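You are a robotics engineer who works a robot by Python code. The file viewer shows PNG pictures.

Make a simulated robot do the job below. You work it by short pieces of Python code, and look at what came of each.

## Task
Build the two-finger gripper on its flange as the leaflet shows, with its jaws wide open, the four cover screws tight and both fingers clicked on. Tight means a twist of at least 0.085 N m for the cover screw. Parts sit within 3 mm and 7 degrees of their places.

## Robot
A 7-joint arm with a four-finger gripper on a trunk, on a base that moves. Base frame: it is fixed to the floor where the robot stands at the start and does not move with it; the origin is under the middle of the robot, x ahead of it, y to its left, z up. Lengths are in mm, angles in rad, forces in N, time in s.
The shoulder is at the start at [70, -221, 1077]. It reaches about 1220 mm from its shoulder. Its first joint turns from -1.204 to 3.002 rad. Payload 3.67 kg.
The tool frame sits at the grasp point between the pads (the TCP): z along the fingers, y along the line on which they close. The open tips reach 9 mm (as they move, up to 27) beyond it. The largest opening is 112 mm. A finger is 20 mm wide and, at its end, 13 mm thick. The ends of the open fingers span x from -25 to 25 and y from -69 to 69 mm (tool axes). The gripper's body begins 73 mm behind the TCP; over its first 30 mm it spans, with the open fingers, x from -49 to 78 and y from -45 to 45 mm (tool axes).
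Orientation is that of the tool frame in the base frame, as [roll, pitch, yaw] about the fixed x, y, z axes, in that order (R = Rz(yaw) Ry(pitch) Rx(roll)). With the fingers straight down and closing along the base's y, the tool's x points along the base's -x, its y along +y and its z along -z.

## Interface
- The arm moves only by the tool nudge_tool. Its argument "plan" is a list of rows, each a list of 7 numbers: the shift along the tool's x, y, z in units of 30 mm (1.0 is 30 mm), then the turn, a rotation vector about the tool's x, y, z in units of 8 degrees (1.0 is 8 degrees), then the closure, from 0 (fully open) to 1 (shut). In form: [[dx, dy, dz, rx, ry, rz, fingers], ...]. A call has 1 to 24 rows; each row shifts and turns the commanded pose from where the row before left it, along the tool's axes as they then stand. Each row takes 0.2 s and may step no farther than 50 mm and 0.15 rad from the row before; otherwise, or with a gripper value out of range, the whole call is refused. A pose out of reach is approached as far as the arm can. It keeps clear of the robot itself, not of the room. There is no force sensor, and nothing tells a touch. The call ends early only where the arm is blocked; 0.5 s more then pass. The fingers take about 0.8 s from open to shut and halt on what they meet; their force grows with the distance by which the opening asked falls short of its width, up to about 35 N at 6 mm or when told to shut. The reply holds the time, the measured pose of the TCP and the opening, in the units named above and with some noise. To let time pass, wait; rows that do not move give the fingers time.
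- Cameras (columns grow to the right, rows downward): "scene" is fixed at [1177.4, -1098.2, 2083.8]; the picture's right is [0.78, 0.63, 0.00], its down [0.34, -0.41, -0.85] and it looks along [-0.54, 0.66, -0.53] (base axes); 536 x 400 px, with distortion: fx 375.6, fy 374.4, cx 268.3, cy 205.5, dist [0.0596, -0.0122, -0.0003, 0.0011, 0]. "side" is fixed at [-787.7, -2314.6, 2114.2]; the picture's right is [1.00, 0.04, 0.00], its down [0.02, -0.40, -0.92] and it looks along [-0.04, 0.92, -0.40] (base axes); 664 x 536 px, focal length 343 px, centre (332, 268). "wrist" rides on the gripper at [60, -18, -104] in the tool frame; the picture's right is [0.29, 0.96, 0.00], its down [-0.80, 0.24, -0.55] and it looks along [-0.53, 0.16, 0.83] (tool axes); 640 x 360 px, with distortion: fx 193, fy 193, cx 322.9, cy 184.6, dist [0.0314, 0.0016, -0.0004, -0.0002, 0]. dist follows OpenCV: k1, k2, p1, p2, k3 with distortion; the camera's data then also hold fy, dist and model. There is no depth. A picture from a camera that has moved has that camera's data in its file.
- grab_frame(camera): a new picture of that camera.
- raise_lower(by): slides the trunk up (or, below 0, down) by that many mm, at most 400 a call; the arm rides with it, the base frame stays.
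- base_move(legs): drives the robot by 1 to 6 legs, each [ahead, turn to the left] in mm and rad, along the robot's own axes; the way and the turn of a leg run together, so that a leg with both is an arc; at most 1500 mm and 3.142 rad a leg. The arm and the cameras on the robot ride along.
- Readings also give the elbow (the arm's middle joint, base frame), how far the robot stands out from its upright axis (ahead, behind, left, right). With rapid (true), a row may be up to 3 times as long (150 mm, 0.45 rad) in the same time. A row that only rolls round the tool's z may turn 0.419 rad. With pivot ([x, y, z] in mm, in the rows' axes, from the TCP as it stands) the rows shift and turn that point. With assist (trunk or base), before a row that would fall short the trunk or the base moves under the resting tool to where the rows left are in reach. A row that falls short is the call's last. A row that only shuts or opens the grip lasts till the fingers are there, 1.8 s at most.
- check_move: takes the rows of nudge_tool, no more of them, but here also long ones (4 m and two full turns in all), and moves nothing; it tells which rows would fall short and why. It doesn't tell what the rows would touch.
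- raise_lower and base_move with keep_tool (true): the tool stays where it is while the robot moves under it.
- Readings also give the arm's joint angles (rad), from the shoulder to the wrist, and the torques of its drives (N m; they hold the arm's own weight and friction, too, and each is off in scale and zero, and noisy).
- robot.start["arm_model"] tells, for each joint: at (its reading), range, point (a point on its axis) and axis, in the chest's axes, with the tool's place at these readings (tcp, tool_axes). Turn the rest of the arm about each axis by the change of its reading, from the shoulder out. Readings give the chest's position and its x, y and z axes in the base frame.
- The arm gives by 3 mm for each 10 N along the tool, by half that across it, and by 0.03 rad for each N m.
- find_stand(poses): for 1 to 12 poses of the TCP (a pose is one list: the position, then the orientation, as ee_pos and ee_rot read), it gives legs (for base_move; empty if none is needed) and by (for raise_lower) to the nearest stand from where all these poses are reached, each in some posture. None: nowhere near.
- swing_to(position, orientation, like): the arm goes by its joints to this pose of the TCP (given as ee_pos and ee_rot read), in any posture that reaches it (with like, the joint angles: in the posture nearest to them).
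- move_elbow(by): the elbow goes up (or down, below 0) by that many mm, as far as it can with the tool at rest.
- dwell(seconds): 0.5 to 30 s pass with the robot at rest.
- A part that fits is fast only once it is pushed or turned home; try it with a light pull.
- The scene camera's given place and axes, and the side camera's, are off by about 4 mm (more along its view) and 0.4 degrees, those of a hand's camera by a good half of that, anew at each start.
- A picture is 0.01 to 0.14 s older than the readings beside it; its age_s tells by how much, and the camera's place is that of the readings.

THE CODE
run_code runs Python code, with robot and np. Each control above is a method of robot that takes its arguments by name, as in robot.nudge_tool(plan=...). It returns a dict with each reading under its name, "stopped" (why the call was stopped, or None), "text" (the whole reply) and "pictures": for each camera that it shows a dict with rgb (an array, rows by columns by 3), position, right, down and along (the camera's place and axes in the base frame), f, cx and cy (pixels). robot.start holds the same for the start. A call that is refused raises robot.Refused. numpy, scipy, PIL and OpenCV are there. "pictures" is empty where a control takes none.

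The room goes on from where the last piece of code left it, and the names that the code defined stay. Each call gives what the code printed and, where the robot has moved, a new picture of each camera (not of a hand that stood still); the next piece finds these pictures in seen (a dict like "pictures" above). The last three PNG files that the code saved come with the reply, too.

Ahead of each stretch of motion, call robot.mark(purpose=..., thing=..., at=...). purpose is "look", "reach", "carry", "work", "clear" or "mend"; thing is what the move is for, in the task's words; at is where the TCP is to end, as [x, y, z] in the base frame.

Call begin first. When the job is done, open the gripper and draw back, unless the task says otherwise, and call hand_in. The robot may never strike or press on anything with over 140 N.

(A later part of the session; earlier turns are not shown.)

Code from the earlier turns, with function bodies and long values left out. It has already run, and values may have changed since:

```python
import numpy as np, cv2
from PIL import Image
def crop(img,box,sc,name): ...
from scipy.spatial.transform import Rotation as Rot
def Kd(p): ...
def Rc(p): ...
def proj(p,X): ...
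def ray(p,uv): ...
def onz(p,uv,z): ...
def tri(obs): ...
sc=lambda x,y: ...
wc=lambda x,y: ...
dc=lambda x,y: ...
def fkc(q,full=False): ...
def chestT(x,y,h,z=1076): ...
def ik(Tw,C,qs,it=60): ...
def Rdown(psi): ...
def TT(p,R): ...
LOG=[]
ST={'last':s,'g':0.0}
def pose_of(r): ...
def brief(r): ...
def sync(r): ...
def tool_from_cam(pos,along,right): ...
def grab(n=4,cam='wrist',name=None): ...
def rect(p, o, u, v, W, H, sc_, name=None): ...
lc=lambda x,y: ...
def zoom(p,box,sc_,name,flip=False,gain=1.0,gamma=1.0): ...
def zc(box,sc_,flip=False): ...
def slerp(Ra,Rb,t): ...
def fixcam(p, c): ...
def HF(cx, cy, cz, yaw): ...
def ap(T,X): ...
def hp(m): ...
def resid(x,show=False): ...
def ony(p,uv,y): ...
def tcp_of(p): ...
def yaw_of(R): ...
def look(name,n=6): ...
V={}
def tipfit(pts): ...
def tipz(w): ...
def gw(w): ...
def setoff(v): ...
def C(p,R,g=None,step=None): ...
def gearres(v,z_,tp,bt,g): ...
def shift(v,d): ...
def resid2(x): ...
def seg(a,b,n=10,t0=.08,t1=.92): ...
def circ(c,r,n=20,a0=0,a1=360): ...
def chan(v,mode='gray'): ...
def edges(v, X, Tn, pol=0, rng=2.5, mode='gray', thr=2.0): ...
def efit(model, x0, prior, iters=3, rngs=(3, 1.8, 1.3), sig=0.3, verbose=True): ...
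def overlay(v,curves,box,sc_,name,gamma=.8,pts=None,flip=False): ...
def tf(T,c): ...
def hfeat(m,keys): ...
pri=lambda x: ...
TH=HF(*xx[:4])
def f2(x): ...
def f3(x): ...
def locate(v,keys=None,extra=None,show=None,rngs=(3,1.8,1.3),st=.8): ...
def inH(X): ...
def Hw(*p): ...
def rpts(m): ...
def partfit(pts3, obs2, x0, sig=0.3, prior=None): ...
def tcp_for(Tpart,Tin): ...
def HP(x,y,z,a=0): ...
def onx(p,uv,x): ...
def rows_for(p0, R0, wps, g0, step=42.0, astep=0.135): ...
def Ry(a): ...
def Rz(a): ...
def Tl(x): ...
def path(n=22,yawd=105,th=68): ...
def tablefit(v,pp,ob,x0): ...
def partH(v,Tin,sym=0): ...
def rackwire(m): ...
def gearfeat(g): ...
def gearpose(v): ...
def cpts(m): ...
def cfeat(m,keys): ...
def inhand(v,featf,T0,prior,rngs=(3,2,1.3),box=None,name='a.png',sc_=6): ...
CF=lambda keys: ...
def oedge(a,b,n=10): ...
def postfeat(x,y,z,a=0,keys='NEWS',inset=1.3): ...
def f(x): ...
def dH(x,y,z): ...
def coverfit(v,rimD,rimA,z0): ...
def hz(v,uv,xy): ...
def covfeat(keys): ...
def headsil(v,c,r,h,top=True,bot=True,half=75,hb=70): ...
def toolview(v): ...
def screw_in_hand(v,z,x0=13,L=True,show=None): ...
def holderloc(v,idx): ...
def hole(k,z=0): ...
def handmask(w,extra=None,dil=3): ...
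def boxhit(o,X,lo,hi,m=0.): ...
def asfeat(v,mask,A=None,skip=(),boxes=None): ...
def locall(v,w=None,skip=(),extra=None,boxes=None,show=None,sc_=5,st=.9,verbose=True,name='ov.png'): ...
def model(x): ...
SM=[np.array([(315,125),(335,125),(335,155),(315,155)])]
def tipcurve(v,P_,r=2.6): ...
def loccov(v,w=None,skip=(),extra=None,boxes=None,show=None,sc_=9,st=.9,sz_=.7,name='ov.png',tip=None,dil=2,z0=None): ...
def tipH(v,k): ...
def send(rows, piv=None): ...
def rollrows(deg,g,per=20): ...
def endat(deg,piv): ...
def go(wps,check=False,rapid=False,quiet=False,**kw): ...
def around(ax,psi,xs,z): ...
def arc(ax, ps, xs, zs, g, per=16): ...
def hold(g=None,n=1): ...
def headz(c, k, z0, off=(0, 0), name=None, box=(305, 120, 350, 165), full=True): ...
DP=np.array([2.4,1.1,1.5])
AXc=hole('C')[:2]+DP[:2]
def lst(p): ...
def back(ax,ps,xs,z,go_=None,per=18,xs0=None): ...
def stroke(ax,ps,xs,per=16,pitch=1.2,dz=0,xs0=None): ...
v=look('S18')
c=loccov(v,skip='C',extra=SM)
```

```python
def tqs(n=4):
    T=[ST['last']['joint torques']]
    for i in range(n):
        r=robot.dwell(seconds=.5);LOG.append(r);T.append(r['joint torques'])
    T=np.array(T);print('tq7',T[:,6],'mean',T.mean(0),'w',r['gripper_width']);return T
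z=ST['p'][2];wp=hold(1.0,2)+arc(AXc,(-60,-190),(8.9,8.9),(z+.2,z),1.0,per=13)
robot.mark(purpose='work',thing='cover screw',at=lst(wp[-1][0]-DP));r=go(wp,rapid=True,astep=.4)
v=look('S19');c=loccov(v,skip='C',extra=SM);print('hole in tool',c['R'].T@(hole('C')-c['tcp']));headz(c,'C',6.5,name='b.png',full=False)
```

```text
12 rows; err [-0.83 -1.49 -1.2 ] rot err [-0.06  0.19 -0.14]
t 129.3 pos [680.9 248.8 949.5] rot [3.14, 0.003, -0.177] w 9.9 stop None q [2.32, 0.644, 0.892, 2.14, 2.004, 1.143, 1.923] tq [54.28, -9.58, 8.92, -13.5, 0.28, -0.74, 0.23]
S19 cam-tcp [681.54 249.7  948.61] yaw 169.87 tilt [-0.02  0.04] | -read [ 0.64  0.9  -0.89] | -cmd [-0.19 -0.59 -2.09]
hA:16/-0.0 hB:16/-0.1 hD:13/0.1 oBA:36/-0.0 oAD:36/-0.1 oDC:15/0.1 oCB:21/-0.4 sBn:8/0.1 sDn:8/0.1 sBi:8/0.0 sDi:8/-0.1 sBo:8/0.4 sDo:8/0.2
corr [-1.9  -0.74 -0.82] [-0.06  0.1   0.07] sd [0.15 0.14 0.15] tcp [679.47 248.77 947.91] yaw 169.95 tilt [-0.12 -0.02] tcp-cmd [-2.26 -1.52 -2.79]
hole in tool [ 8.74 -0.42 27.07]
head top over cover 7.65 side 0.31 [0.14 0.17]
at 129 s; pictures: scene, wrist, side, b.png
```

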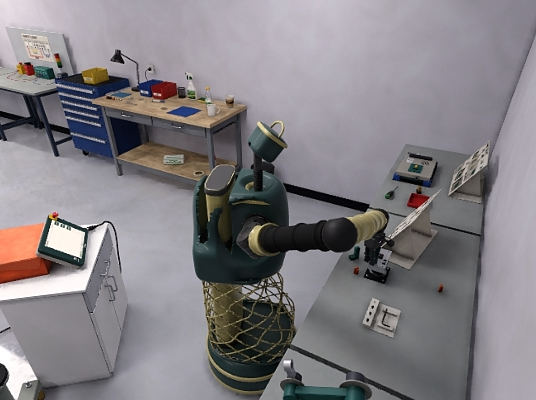

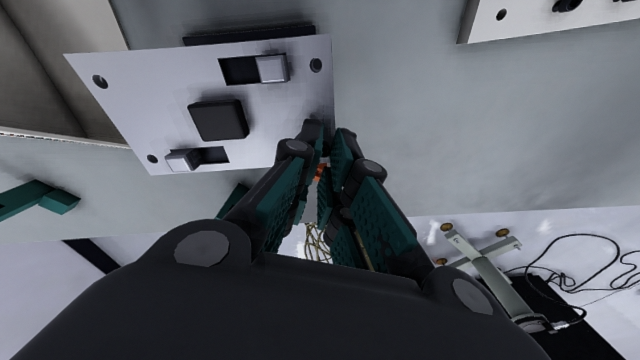

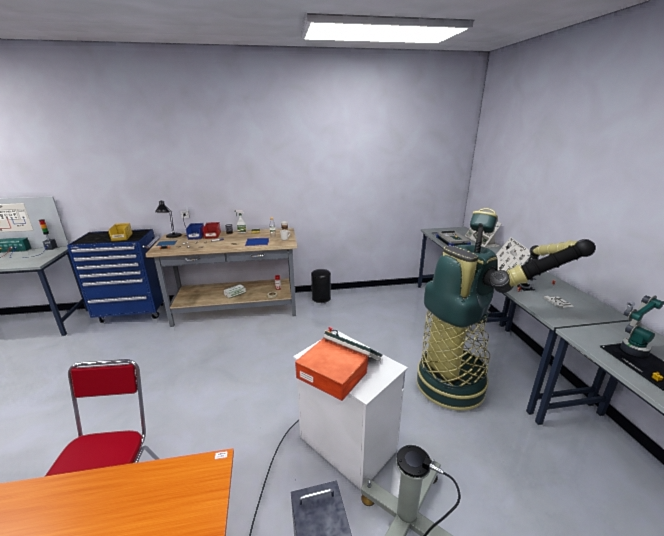

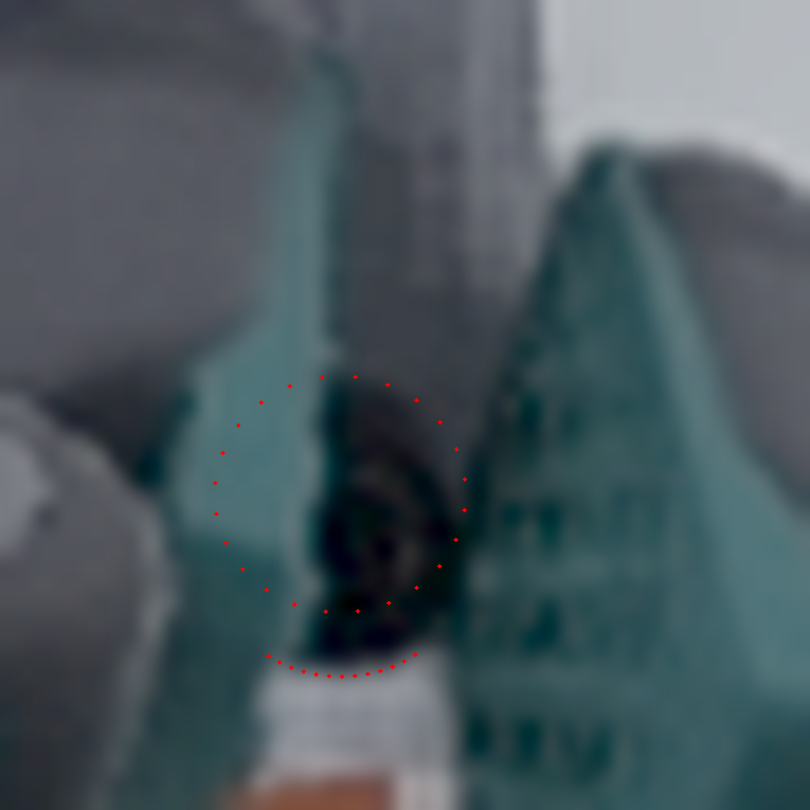

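```python
back(AXc,(-190,80),10.3,951.0,xs0=8.9)
v=look('S20');c=loccov(v,skip='C',extra=SM);print('hole in tool',c['R'].T@(hole('C')-c['tcp']));headz(c,'C',6,name='a.png')
hz=(c['tcp']-hole('C'))[2];print(hz)
if 27.6<hz<29.4:
    stroke(AXc,(80,-245),10.3,pitch=1.0)
    v=look('S21');c=loccov(v,skip='C',extra=SM);print('hole in tool',c['R'].T@(hole('C')-c['tcp']));headz(c,'C',6,name='b.png',full=False)
```

```text
16 rows; err [-0.48 -0.29 -2.7 ] rot err [0.08 0.14 0.25]
t 133.3 pos [691.8 258.6 948.3] rot [3.139, 0.001, -1.741] w 15.7 stop None q [1.948, 0.768, 1.33, 2.107, 1.817, 1.457, -2.702] tq [56.72, -7.04, 9.57, -9.19, -0.02, -0.31, 0.21]
S20 cam-tcp [691.53 258.35 949.04] yaw 80.19 tilt [-0.04  0.03] | -read [-0.27 -0.25  0.74] | -cmd [-0.75 -0.54 -1.96]
hA:7/0.1 hB:16/0.0 oBA:8/-0.1 oAD:5/0.1 oCB:12/-0.0
corr [-1.2  -0.12 -0.5 ] [-0.03  0.04  0.06] sd [0.26 0.18 0.33] tcp [690.19 258.17 948.51] yaw 80.25 tilt [-0.07  0.  ] tcp-cmd [-2.09 -0.72 -2.49]
hole in tool [10.72  0.25 27.7 ]
head top over cover 5.85 side 0.39 [0.18 0.08]
27.692940081274173
23 rows; err [-0.54 -0.18 -1.5 ] rot err [ 0.07  0.13 -0.09]
t 138.5 pos [685.6 257.9 948.6] rot [3.14, 0.002, -1.136] w 9.6 stop None q [2.414, 0.55, 0.763, 2.121, 2.1, 1.031, 2.81] tq [54.8, -6.93, 7.15, -18.05, -0.54, -0.74, -0.01]
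S21 cam-tcp [683.95 257.15 948.11] yaw 114.87 tilt [ 0.12 -0.01] | -read [-1.65 -0.75 -0.49] | -cmd [-2.18 -0.93 -1.99]
hB:16/-0.0 oBA:27/-0.1 oDC:4/0.3 oCB:15/0.0 sBn:8/0.1 sBi:8/0.0 sBo:6/0.3
corr [-0.88  0.23  0.23] [0.02 0.02 0.18] sd [0.21 0.18 0.27] tcp [682.88 257.28 948.37] yaw 115.05 tilt [0.09 0.01] tcp-cmd [-3.26 -0.79 -1.72]
hole in tool [10.93 -0.6  27.56]
head top over cover 5.90 side 0.79 [0.16 0.2 ]
at 138 s; pictures: scene, wrist, side, a.png, b.png
```

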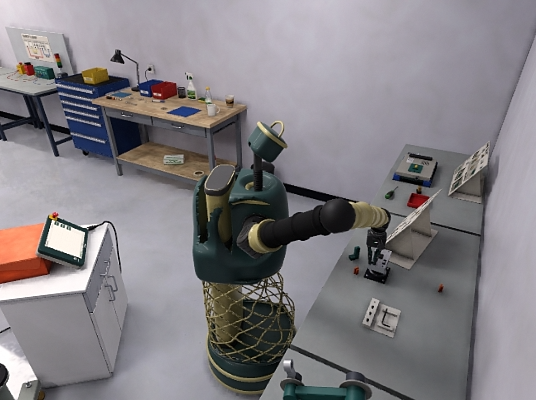

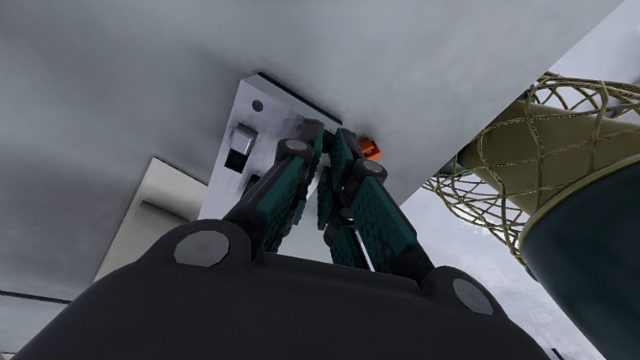

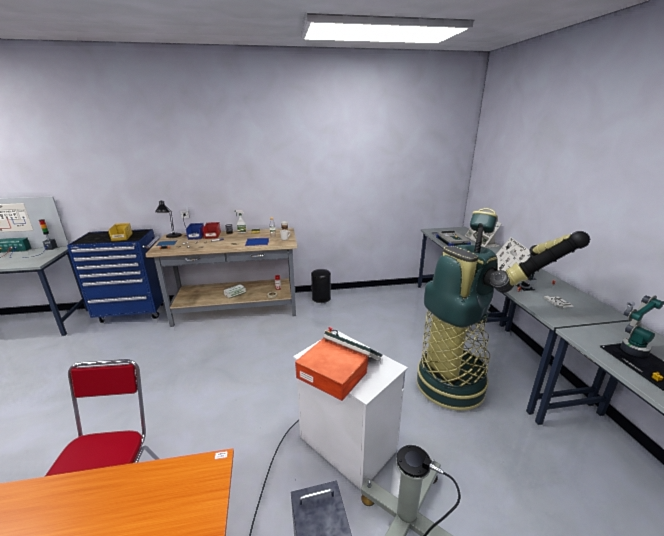

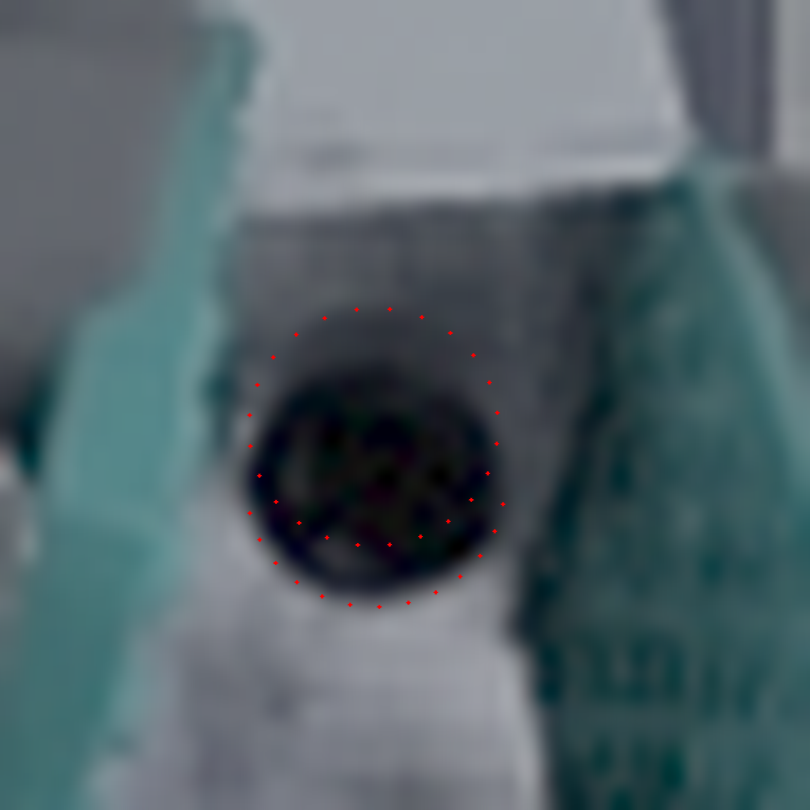

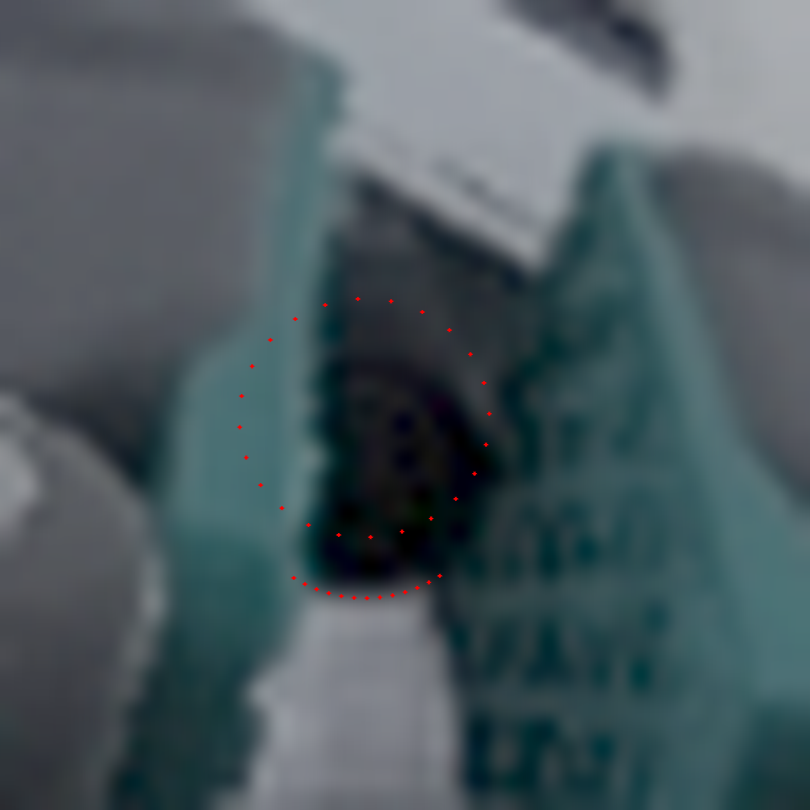

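```python
import time
t0=time.time()
def stack(n=60,cam='wrist'):
    return np.mean([robot.grab_frame(camera=cam)['pictures'][cam]['rgb'].astype(float) for _ in range(n)],0)
im=stack(60);print(time.time()-t0)
def showf(im,box,sc_,name,lo=0,hi=40):
    g=im[box[1]:box[3],box[0]:box[2]].mean(2);g=np.clip((g-lo)/(hi-lo),0,1)*255
    Image.fromarray(cv2.resize(g.astype(np.float32),None,fx=sc_,fy=sc_,interpolation=cv2.INTER_CUBIC).clip(0,255).astype(np.uint8)).save(name)
showf(im,(310,130,342,160),26,'a.png',0,20)
print(im[138:155,320:335].mean(2).round(0).astype(int))
import io,contextlib
def quiet(f,*a,**k):
    with contextlib.redirect_stdout(io.StringIO()):return f(*a,**k)
CV={n:quiet(loccov,V[n],skip='C',extra=SM) for n in['S9','S10','S12','S13','S14','S15','S16','S17','S18','S19','S20','S21']}
ANG=dict(S10=0,S12=0,S13=332,S14=332,S15=657,S16=657,S17=982,S18=982,S19=1112,S20=1112,S21=1437)
opn=['S12','S14','S16','S18','S20']
def model(x):
    o=[]
    for n in ANG:
        c=CV[n];h=hole('C')+TH[:3,:3]@[x[0],x[1],0];d=h[:2]-c['position'][:2];a=np.degrees(np.arctan2(d[1],d[0]));hh=x[2]-x[3]*ANG[n]/360
        w_=85 if n in opn else 30
        o.append((c,*circ(h+[0,0,hh-.3],x[4],13 if n in opn else 5,a-w_,a+w_),1,'gray'))
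    return o
x,sd,M=efit(model,[0,0,9.5,1,4.8],lambda x:[(x[4]-4.8)/1],rngs=(3,2,1.3));print(x,sd)
```

```text
47.68039155006409
[[43 45 21  6  6  7  7  8 11 13 10  9 10  9 10]
 [43 45 26  8  5  6  6  7  9 10 11 11 11  9  9]
 [43 46 22  3  3  3  3  3  5  7 12 14 10  5  5]
 [42 45 16  3  5  5  4  2  2  3  9 17  8  3  8]
 [42 50 23  3  2  2  3  3  2  1  3 14  9  4 10]
 [42 44 15  2  2  3  2  1  2  1  0  5  8  5  5]
 [41 46 25  3  2  3  2  1  1  1  0  1  4  7  4]
 [42 53 46  8  1  2  2  1  1  1  0  0  2  6  4]
 [41 53 27  3  2  2  2  1  1  1  0  1  1  5  7]
 [42 56 23  2  1  1  1  1  1  1  0  1  5 11 13]
 [42 48 13  1  0  1  1  1  1  1  0  2  9 11  9]
 [42 33  6  1  0  1  1  0  0  1  1  3 10 10 11]
 [37 26  4  1  1  1  1  0  1  1  1  4 10  9 13]
 [33 35  8  1  0  0  0  1  1  1  4  4  8  7 11]
 [32 41 22  9  7  6  8 14 14  5  9  8 12 13 17]
 [30 45 63 57 52 50 51 51 36  8 11 13 16 18 18]
 [30 54 87 86 84 79 78 73 43 10  6 12 12 11 14]]
per feature mean px [(0.27, 5), (-0.08, 13), (-0.2, 4), (0.07, 13), (0.04, 4), (0.02, 13), (0.12, 4), (-0.36, 12), (0.11, 5), (0.06, 13), (0.04, 5)]
[-0.39 -0.48 10.15  0.96  4.76] [0.04 0.05 0.23 0.06 0.07]
at 138 s; pictures: a.png
```

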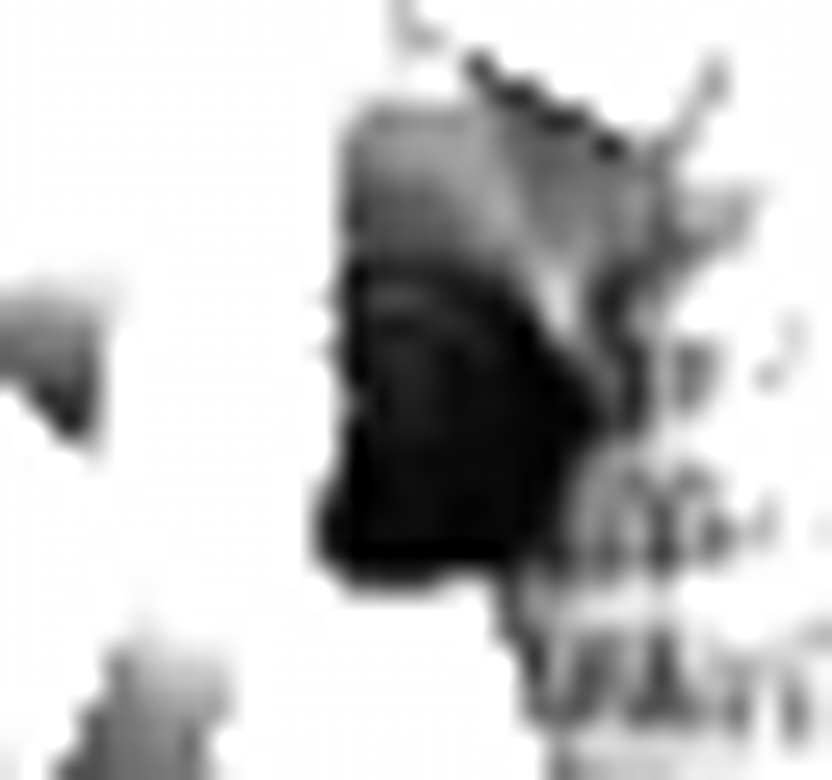

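```python
def feel(ax,psi,xs,n=4,da=2.5):
    out=[]
    robot.mark(purpose='work',thing='cover screw',at=lst(around(ax,psi-n*da,xs,ST['p'][2])[0]-DP))
    for i in range(n):
        r=quiet(go,[(*around(ax,psi-(i+1)*da,xs,ST['p'][2]),ST['g'])]);pm,Rm=pose_of(r)
        out.append(r['joint torques']);print(r['time_s'],r['joint torques'],'yaw err',round(Rot.from_matrix(Rm@ST['R'].T).as_rotvec()[2]*57.3,2),r['gripper_width'],r['joint angles'][6])
    print('mean',np.mean(out,0));return psi-n*da
psi=feel(AXc,-245,10.3)
```

```text
138.9 [56.46, -6.88, 6.57, -18.28, -0.53, -0.32, 0.02] yaw err 0.06 9.6 2.854
139.4 [56.69, -8.13, 6.46, -17.37, -0.77, -0.55, 0.16] yaw err 0.04 9.6 2.892
139.9 [55.73, -7.23, 6.51, -18.4, -0.6, -0.47, 0.01] yaw err -0.15 9.6 2.913
140.4 [54.24, -7.13, 6.02, -18.26, -0.59, -0.51, 0.22] yaw err -0.06 9.6 2.936
mean [ 55.78  -7.34   6.39 -18.08  -0.62  -0.46   0.1 ]
at 140 s; pictures: scene, wrist, side
```

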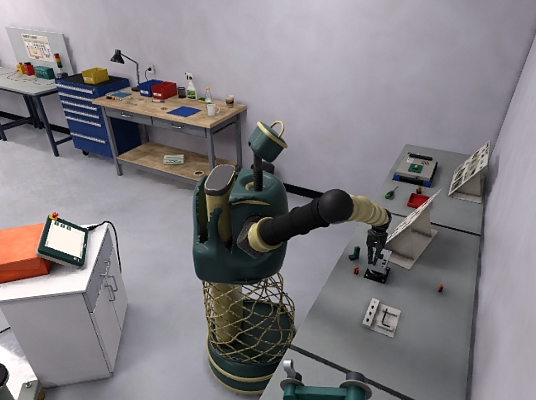

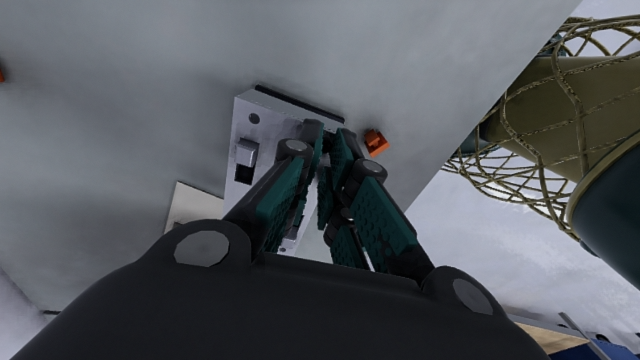

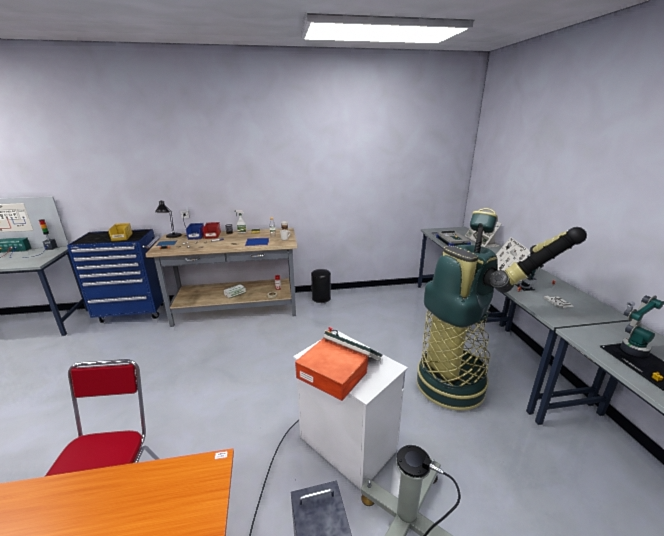

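```python
back(AXc,(psi,80),10.3,950.8)
v=look('S22');c=loccov(v,skip='C',extra=SM);print('hole in tool',c['R'].T@(hole('C')-c['tcp']));headz(c,'C',5.5,name='a.png')
hz=(c['tcp']-hole('C'))[2];print(hz)
stroke(AXc,(80,-245),10.3,pitch=.3,dz=0 if hz<28.4 else 27.8-hz)
v=look('S23');c=loccov(v,skip='C',extra=SM);print('hole in tool',c['R'].T@(hole('C')-c['tcp']));headz(c,'C',6,name='b.png',full=False)
```

```text
20 rows; err [-1.68 -0.49 -1.1 ] rot err [ 0.37 -0.22  0.13]
t 145.1 pos [690.6 258.4 949.7] rot [-3.139, 0.007, -1.743] w 15.7 stop None q [1.96, 0.768, 1.318, 2.11, 1.819, 1.447, -2.7] tq [57.16, -6.97, 9.67, -8.28, -0.12, -0.32, 0.23]
S22 cam-tcp [690.81 257.39 948.43] yaw 80.11 tilt [0.19 0.32] | -read [ 0.21 -1.01 -1.27] | -cmd [-1.47 -1.5  -2.37]
hA:3/-0.1 hB:16/0.0 oBA:10/-0.0 oAD:3/-0.0 oCB:11/-0.0
corr [-0.5   0.36  0.03] [0.02 0.01 0.02] sd [0.27 0.19 0.36] tcp [690.26 257.78 948.48] yaw 80.13 tilt [0.17 0.34] tcp-cmd [-2.02 -1.11 -2.32]
hole in tool [10.53  0.46 27.59]
head top over cover 4.17 side 0.25 [0.18 0.08]
27.658107638957063
23 rows; err [-2.14 -0.78 -1.13] rot err [-0.16  0.21 -0.32]
t 150.4 pos [684.  257.3 949.4] rot [3.137, -0.001, -1.14] w 9.7 stop None q [2.44, 0.525, 0.73, 2.117, 2.135, 1.009, 2.789] tq [54.59, -8.2, 6.71, -19.88, -0.66, -0.98, 0.14]
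S23 cam-tcp [685.64 257.74 948.1 ] yaw 114.55 tilt [-0.14 -0.25] | -read [ 1.64  0.44 -1.3 ] | -cmd [-0.5  -0.34 -2.43]
hB:16/0.0 oBA:28/-0.1 oDC:5/-0.4 oCB:14/-0.1 sBn:8/0.2 sBi:8/0.1 sBo:6/0.1
corr [-1.98 -1.3   0.17] [-0.01  0.03  0.09] sd [0.21 0.19 0.27] tcp [683.53 256.35 948.28] yaw 114.64 tilt [-0.17 -0.26] tcp-cmd [-2.61 -1.73 -2.25]
hole in tool [ 9.73 -0.65 27.49]
head top over cover 4.48 side 0.41 [0.18 0.25]
at 150 s; pictures: scene, wrist, side, a.png, b.png
```

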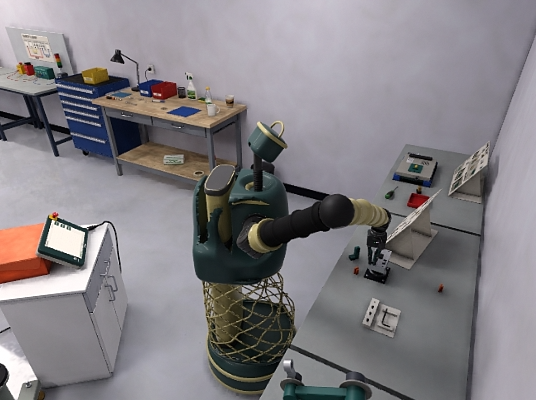

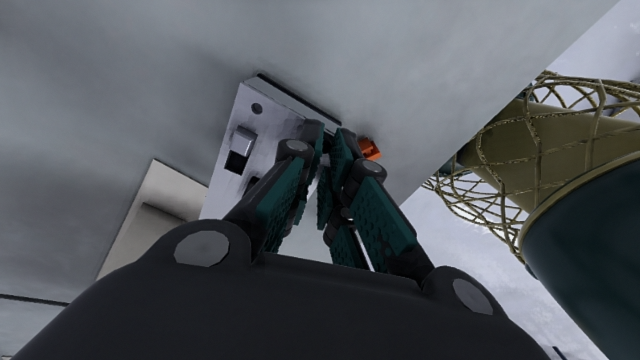

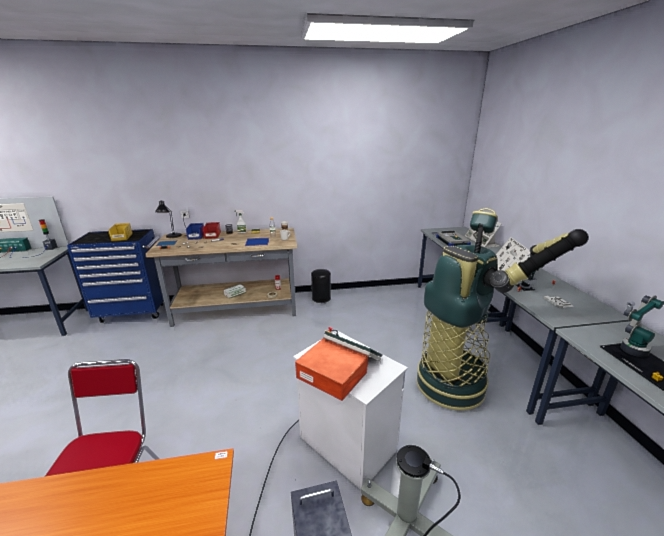

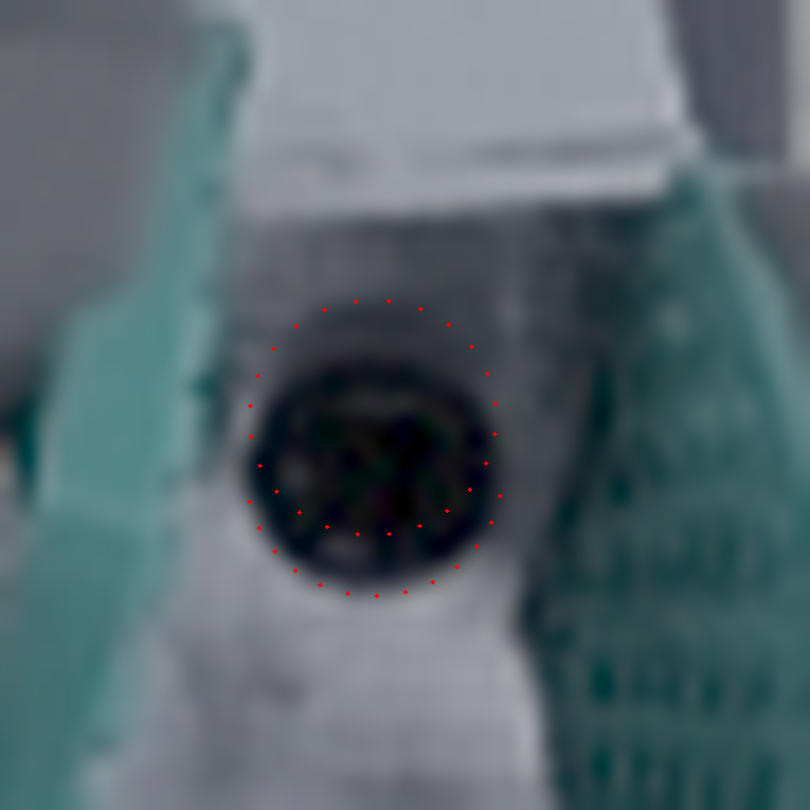

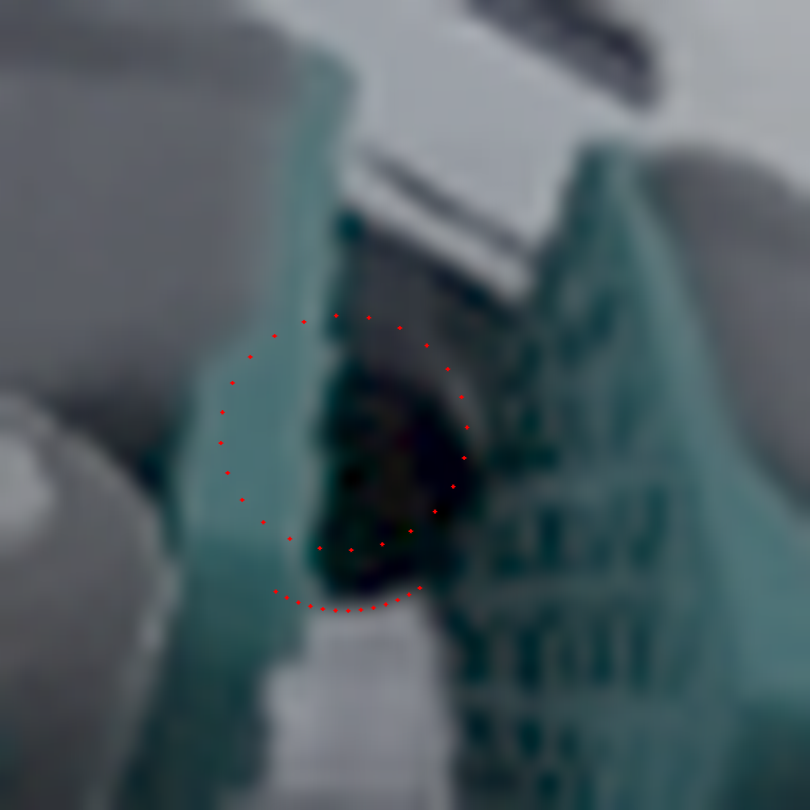

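```python
psi=feel(AXc,-245,10.3)
ims=[]
for n in ['S12','S14','S16','S20','S22']:
    c=CV.get(n) or quiet(loccov,V[n],skip='C',extra=SM);CV[n]=c
    ims.append(rect(c,hole('C')+TH[:3,:3]@[14,-11,0],-TH[:3,0],TH[:3,1],26,28,12))
im=np.hstack(ims).astype(float);Image.fromarray(np.clip(255*(im/160)**.55,0,255).astype(np.uint8)).save('a.png')
```

```text
150.8 [54.57, -8.33, 7.38, -18.45, -0.49, -1.0, 0.23] yaw err -0.05 9.7 2.826
151.3 [53.74, -8.75, 6.81, -17.73, -0.14, -0.68, 0.17] yaw err -0.13 9.7 2.866
151.8 [52.38, -7.62, 6.35, -17.47, -0.66, -0.83, 0.19] yaw err -0.49 9.7 2.892
152.4 [52.77, -7.17, 5.15, -19.54, -0.82, -0.44, 0.03] yaw err -0.06 10.0 2.913
mean [ 53.37  -7.97   6.42 -18.3   -0.53  -0.74   0.16]
at 152 s; pictures: scene, wrist, side, a.png
```

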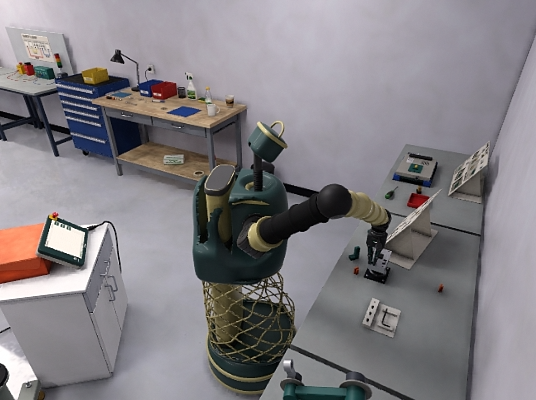

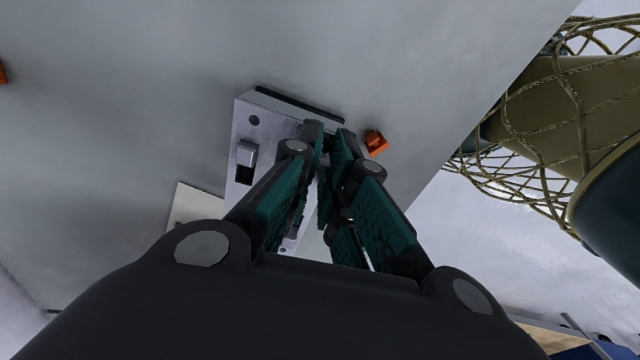

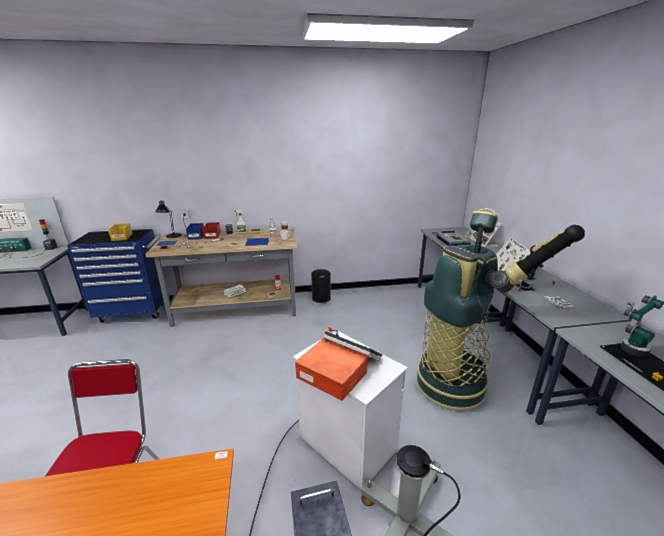

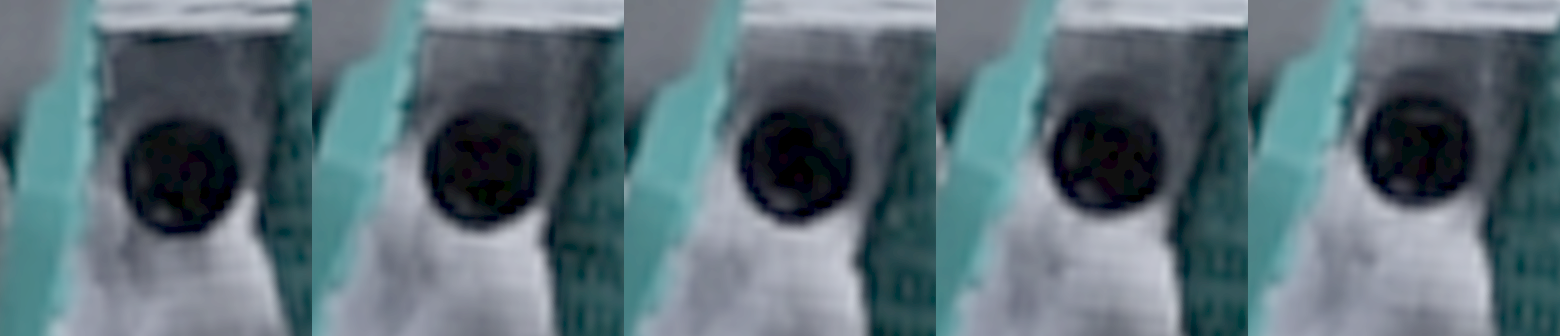

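```python
v=look('S24');c=loccov(v,skip='C',extra=SM);zs=c['tcp'][2]
robot.mark(purpose='work',thing='cover screw',at=lst(c['tcp']+[0,0,1]))
for i in range(4):
    r=go([(ST['p']+[0,0,2.5],None,None)])
    v=quiet(look,'S25_%d'%i);c=quiet(loccov,v,skip='C',extra=SM,z0=zs);print('tcp',c['tcp'],'tcp-cmd',c['tcp']-ST['p'],'tilt',c['R'][:2,2]*57.3)
    if c['tcp'][2]>zs+1.2:break
```

```text
S24 cam-tcp [687.16 257.98 949.26] yaw 104.81 tilt [0.06 0.1 ] | -read [0.96 0.88 0.36] | -cmd [-0.66 -0.71 -1.27]
hB:16/-0.1 hD:5/0.0 oBA:22/-0.1 oAD:1/0.7 oDC:16/-0.1 oCB:9/-0.1 sBn:4/0.1 sBo:6/0.2 sDo:8/0.3
corr [-2.02 -1.02 -0.4 ] [-0.01  0.05  0.02] sd [0.23 0.17 0.25] tcp [685.02 256.93 948.89] yaw 104.84 tilt [0.   0.09] tcp-cmd [-2.81 -1.76 -1.64]
1 rows; err [-1.52 -1.59 -4.13] rot err [ 0.1   0.06 -0.34]
t 152.9 pos [686.3 257.1 948.9] rot [3.141, 0.002, -1.315] w 10.0 stop None q [2.506, 0.456, 0.635, 2.115, 2.218, 0.92, 2.894] tq [57.46, -7.27, 7.24, -20.57, -0.4, -0.55, 0.09]
tcp [685.13 256.96 948.86] tcp-cmd [-2.7  -1.73 -4.17] tilt [-0.13  0.05]
1 rows; err [-1.52 -1.59 -6.63] rot err [ 0.21  0.09 -0.34]
t 153.3 pos [686.3 257.1 948.9] rot [3.141, 0.004, -1.315] w 9.5 stop None q [2.506, 0.456, 0.635, 2.117, 2.22, 0.92, 2.894] tq [61.43, -5.98, 7.69, -22.47, -0.5, -0.4, 0.27]
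tcp [685.15 256.93 948.92] tcp-cmd [-2.67 -1.77 -6.61] tilt [-0.19  0.1 ]
1 rows; err [-1.42 -1.59 -8.93] rot err [ 0.27  0.34 -0.34]
t 153.8 pos [686.4 257.1 949.1] rot [3.137, 0.006, -1.315] w 9.5 stop None q [2.506, 0.457, 0.635, 2.117, 2.222, 0.92, 2.892] tq [65.85, -5.87, 9.5, -24.46, -0.48, -0.37, 0.17]
tcp [685.12 256.85 948.84] tcp-cmd [-2.71 -1.84 -9.19] tilt [-0.14  0.25]
1 rows; err [-0.92 -1.49 -9.03] rot err [ 0.36  0.43 -0.29]
t 154.3 pos [686.9 257.2 951.5] rot [3.136, 0.008, -1.314] w 9.5 stop None q [2.508, 0.459, 0.637, 2.117, 2.224, 0.922, 2.89] tq [66.53, -5.65, 9.89, -25.54, -0.62, -0.3, 0.08]
tcp [685.26 256.99 949.76] tcp-cmd [ -2.57  -1.71 -10.77] tilt [-0.24  0.29]
at 154 s; pictures: scene, wrist, side
```

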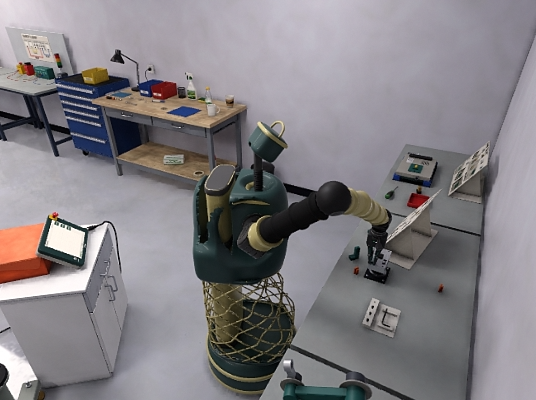

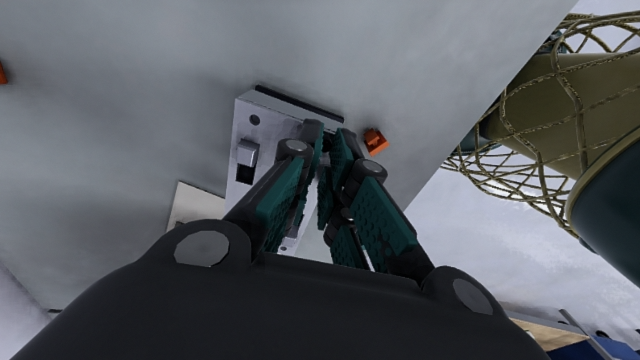

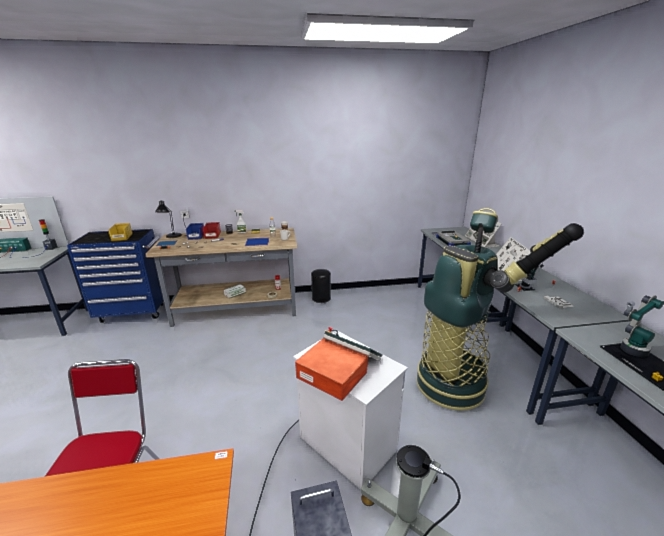

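```python
robot.mark(purpose='clear',thing='cover screw',at=lst(ST['p']-DP))
r=go(hold(gw(21)));T0=tqs(3)
v=look('S26');c=loccov(v,skip='C',extra=SM);print('hole in tool',c['R'].T@(hole('C')-c['tcp']));CV['S26']=c
for n in ['S12','S14','S16','S18','S20','S22','S26']:
    print(n,end=' ');headz(CV[n],'C',{'S12':10.3,'S14':9,'S16':8,'S18':7,'S20':6.8}.get(n,5.5),(-.39,-.48),name='a.png' if n=='S26' else None,box=(305,115,350,160))
for x in LOG[-22:]:print(x['time_s'],x['joint torques'],x['joint angles'])
```

```text
1 rows; err [-1.72  0.31  0.07] rot err [-0.01  0.03 -0.23]
t 155.2 pos [686.1 259.  960.6] rot [3.141, 0.0, -1.313] w 21.0 stop None q [2.517, 0.456, 0.644, 2.108, 2.232, 0.939, 2.885] tq [51.89, -7.42, 4.26, -16.24, -0.06, -0.22, 0.16]
tq7 [0.16 0.19 0.06 0.16] mean [ 52.05  -7.46   4.86 -16.06  -0.04  -0.22   0.14] w 21.0
S26 cam-tcp [687.28 259.03 958.99] yaw 104.71 tilt [ 0.06 -0.08] | -read [ 1.18  0.03 -1.61] | -cmd [-0.55  0.33 -1.54]
hB:16/-0.0 hD:7/0.3 oBA:18/-0.1 oAD:13/-0.1 oDC:21/-0.0 oCB:13/-0.2 sDn:5/0.0 sBo:6/0.2 sDo:8/0.2
corr [-1.56 -0.73 -0.22] [-0.    0.06 -0.01] sd [0.24 0.17 0.24] tcp [685.61 258.29 958.81] yaw 104.7 tilt [ 0.   -0.08] tcp-cmd [-2.21 -0.4  -1.72]
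hole in tool [10.88  0.29 38.  ]
S12 head top over cover 10.25 side 0.04 [0.18 0.08]
S14 head top over cover 9.03 side -0.07 [0.18 0.09]
S16 head top over cover 8.22 side 0.15 [0.19 0.09]
S18 head top over cover 8.31 side -0.01 [0.21 0.09]
S20 head top over cover 6.91 side 0.02 [0.18 0.08]
S22 head top over cover 5.22 side -0.12 [0.18 0.08]
S26 head top over cover 4.70 side 0.15 [0.21 0.09]
126.3 [54.04, -7.74, 8.56, -10.41, 0.0, -0.22, 0.16] [2.119, 0.764, 1.129, 2.133, 1.88, 1.333, -0.304]
129.3 [54.28, -9.58, 8.92, -13.5, 0.28, -0.74, 0.23] [2.32, 0.644, 0.892, 2.14, 2.004, 1.143, 1.923]
133.3 [56.72, -7.04, 9.57, -9.19, -0.02, -0.31, 0.21] [1.948, 0.768, 1.33, 2.107, 1.817, 1.457, -2.702]
138.5 [54.8, -6.93, 7.15, -18.05, -0.54, -0.74, -0.01] [2.414, 0.55, 0.763, 2.121, 2.1, 1.031, 2.81]
138.9 [56.46, -6.88, 6.57, -18.28, -0.53, -0.32, 0.02] [2.414, 0.55, 0.764, 2.119, 2.1, 1.033, 2.854]
139.4 [56.69, -8.13, 6.46, -17.37, -0.77, -0.55, 0.16] [2.417, 0.545, 0.757, 2.117, 2.105, 1.028, 2.892]
139.9 [55.73, -7.23, 6.51, -18.4, -0.6, -0.47, 0.01] [2.442, 0.524, 0.726, 2.115, 2.133, 1.002, 2.913]
140.4 [54.24, -7.13, 6.02, -18.26, -0.59, -0.51, 0.22] [2.463, 0.501, 0.695, 2.115, 2.159, 0.974, 2.936]
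145.1 [57.16, -6.97, 9.67, -8.28, -0.12, -0.32, 0.23] [1.96, 0.768, 1.318, 2.11, 1.819, 1.447, -2.7]
150.4 [54.59, -8.2, 6.71, -19.88, -0.66, -0.98, 0.14] [2.44, 0.525, 0.73, 2.117, 2.135, 1.009, 2.789]
150.8 [54.57, -8.33, 7.38, -18.45, -0.49, -1.0, 0.23] [2.445, 0.52, 0.721, 2.117, 2.136, 1.0, 2.826]
151.3 [53.74, -8.75, 6.81, -17.73, -0.14, -0.68, 0.17] [2.452, 0.515, 0.714, 2.119, 2.142, 0.991, 2.866]
151.8 [52.38, -7.62, 6.35, -17.47, -0.66, -0.83, 0.19] [2.47, 0.494, 0.688, 2.114, 2.169, 0.972, 2.892]
152.4 [52.77, -7.17, 5.15, -19.54, -0.82, -0.44, 0.03] [2.491, 0.475, 0.658, 2.117, 2.192, 0.941, 2.913]
152.9 [57.46, -7.27, 7.24, -20.57, -0.4, -0.55, 0.09] [2.506, 0.456, 0.635, 2.115, 2.218, 0.92, 2.894]
153.3 [61.43, -5.98, 7.69, -22.47, -0.5, -0.4, 0.27] [2.506, 0.456, 0.635, 2.117, 2.22, 0.92, 2.894]
153.8 [65.85, -5.87, 9.5, -24.46, -0.48, -0.37, 0.17] [2.506, 0.457, 0.635, 2.117, 2.222, 0.92, 2.892]
154.3 [66.53, -5.65, 9.89, -25.54, -0.62, -0.3, 0.08] [2.508, 0.459, 0.637, 2.117, 2.224, 0.922, 2.89]
155.2 [51.89, -7.42, 4.26, -16.24, -0.06, -0.22, 0.16] [2.517, 0.456, 0.644, 2.108, 2.232, 0.939, 2.885]
155.7 [51.99, -7.47, 5.61, -15.87, -0.07, -0.2, 0.19] [2.517, 0.456, 0.644, 2.108, 2.232, 0.941, 2.885]
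156.2 [52.1, -7.43, 4.23, -16.55, 0.1, -0.24, 0.06] [2.517, 0.456, 0.644, 2.108, 2.232, 0.941, 2.885]
156.7 [52.21, -7.53, 5.33, -15.6, -0.11, -0.23, 0.16] [2.517, 0.456, 0.644, 2.108, 2.232, 0.941, 2.885]
at 157 s; pictures: scene, wrist, side, a.png
```

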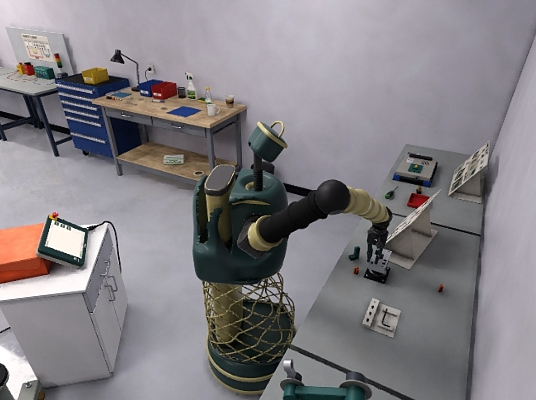

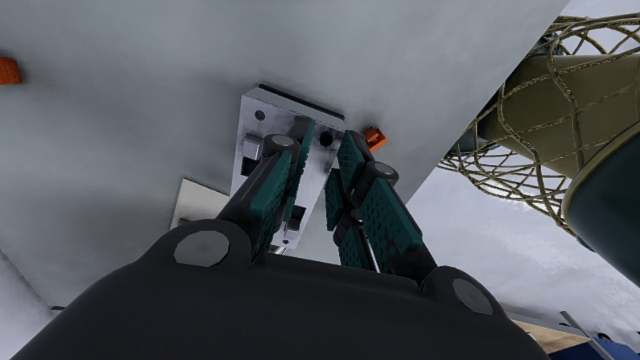

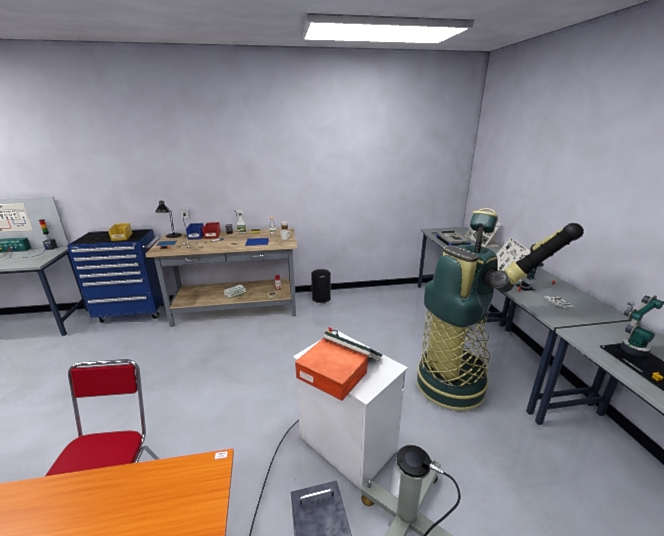

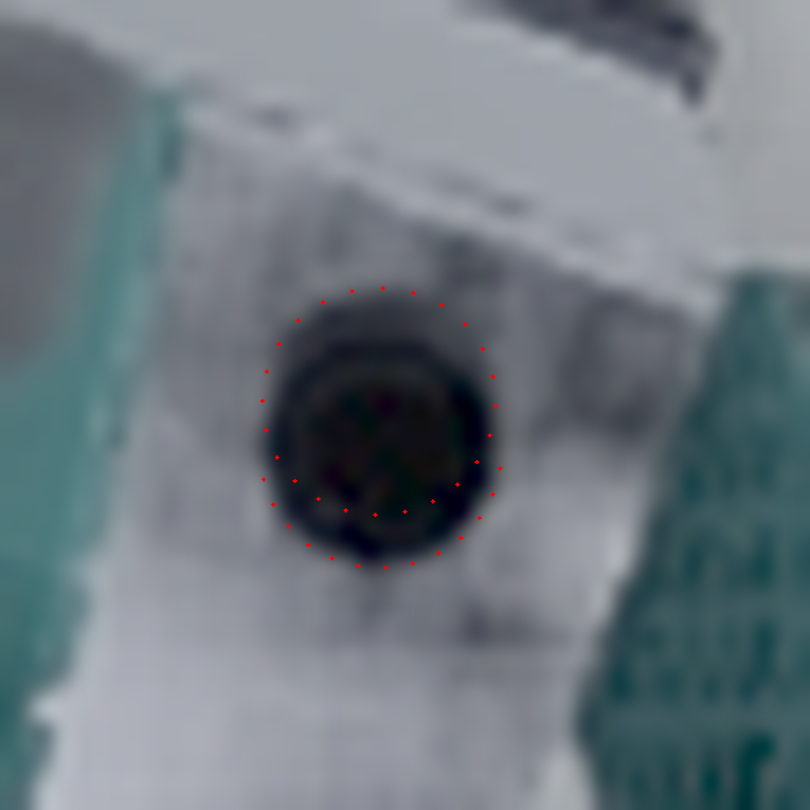

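```python
TQ0=T0;am=robot.start['arm_model'];print({k:(v if k!='joints' else '...') for k,v in am.items()} if isinstance(am,dict) else am)
```

```text
{'at': [2.1218, -0.1604, 1.83085, 1.8497, 2.13506, 1.56137, -1.06151], 'range': [[-1.15192, 2.96706], [-0.40143, 2.56563], [-2.56563, 2.56563], [0.03491, 2.51327], [-2.86234, 2.86234], [-2.00713, 2.00713], [-3.00197, 3.00197]], 'point': [[69.8, -136.1, 0.1], [69.8, -221.5, 0.1], [201.0, -196.5, 80.7], [497.4, -103.5, 273.9], [449.5, 45.8, 292.0], [290.4, 330.8, 289.0], [290.4, 330.8, 234.0]], 'axis': [[0.0, -1.0, 0.0], [0.5236, 0.0, -0.8519], [0.841, 0.1597, 0.5169], [-0.4711, -0.2537, 0.8448], [-0.4873, 0.8732, -0.0095], [-0.8732, -0.4874, -0.0002], [0.0002, 0.0001, -1.0]], 'slides': [False, False, False, False, False, False, False], 'tcp': [290.5, 330.8, 67.5], 'tool_axes': [[-1.0, 0.0002, -0.0002], [0.0002, 1.0, 0.0001], [0.0002, 0.0001, -1.0]]}
at 157 s; pictures: none, as the robot has not moved
```

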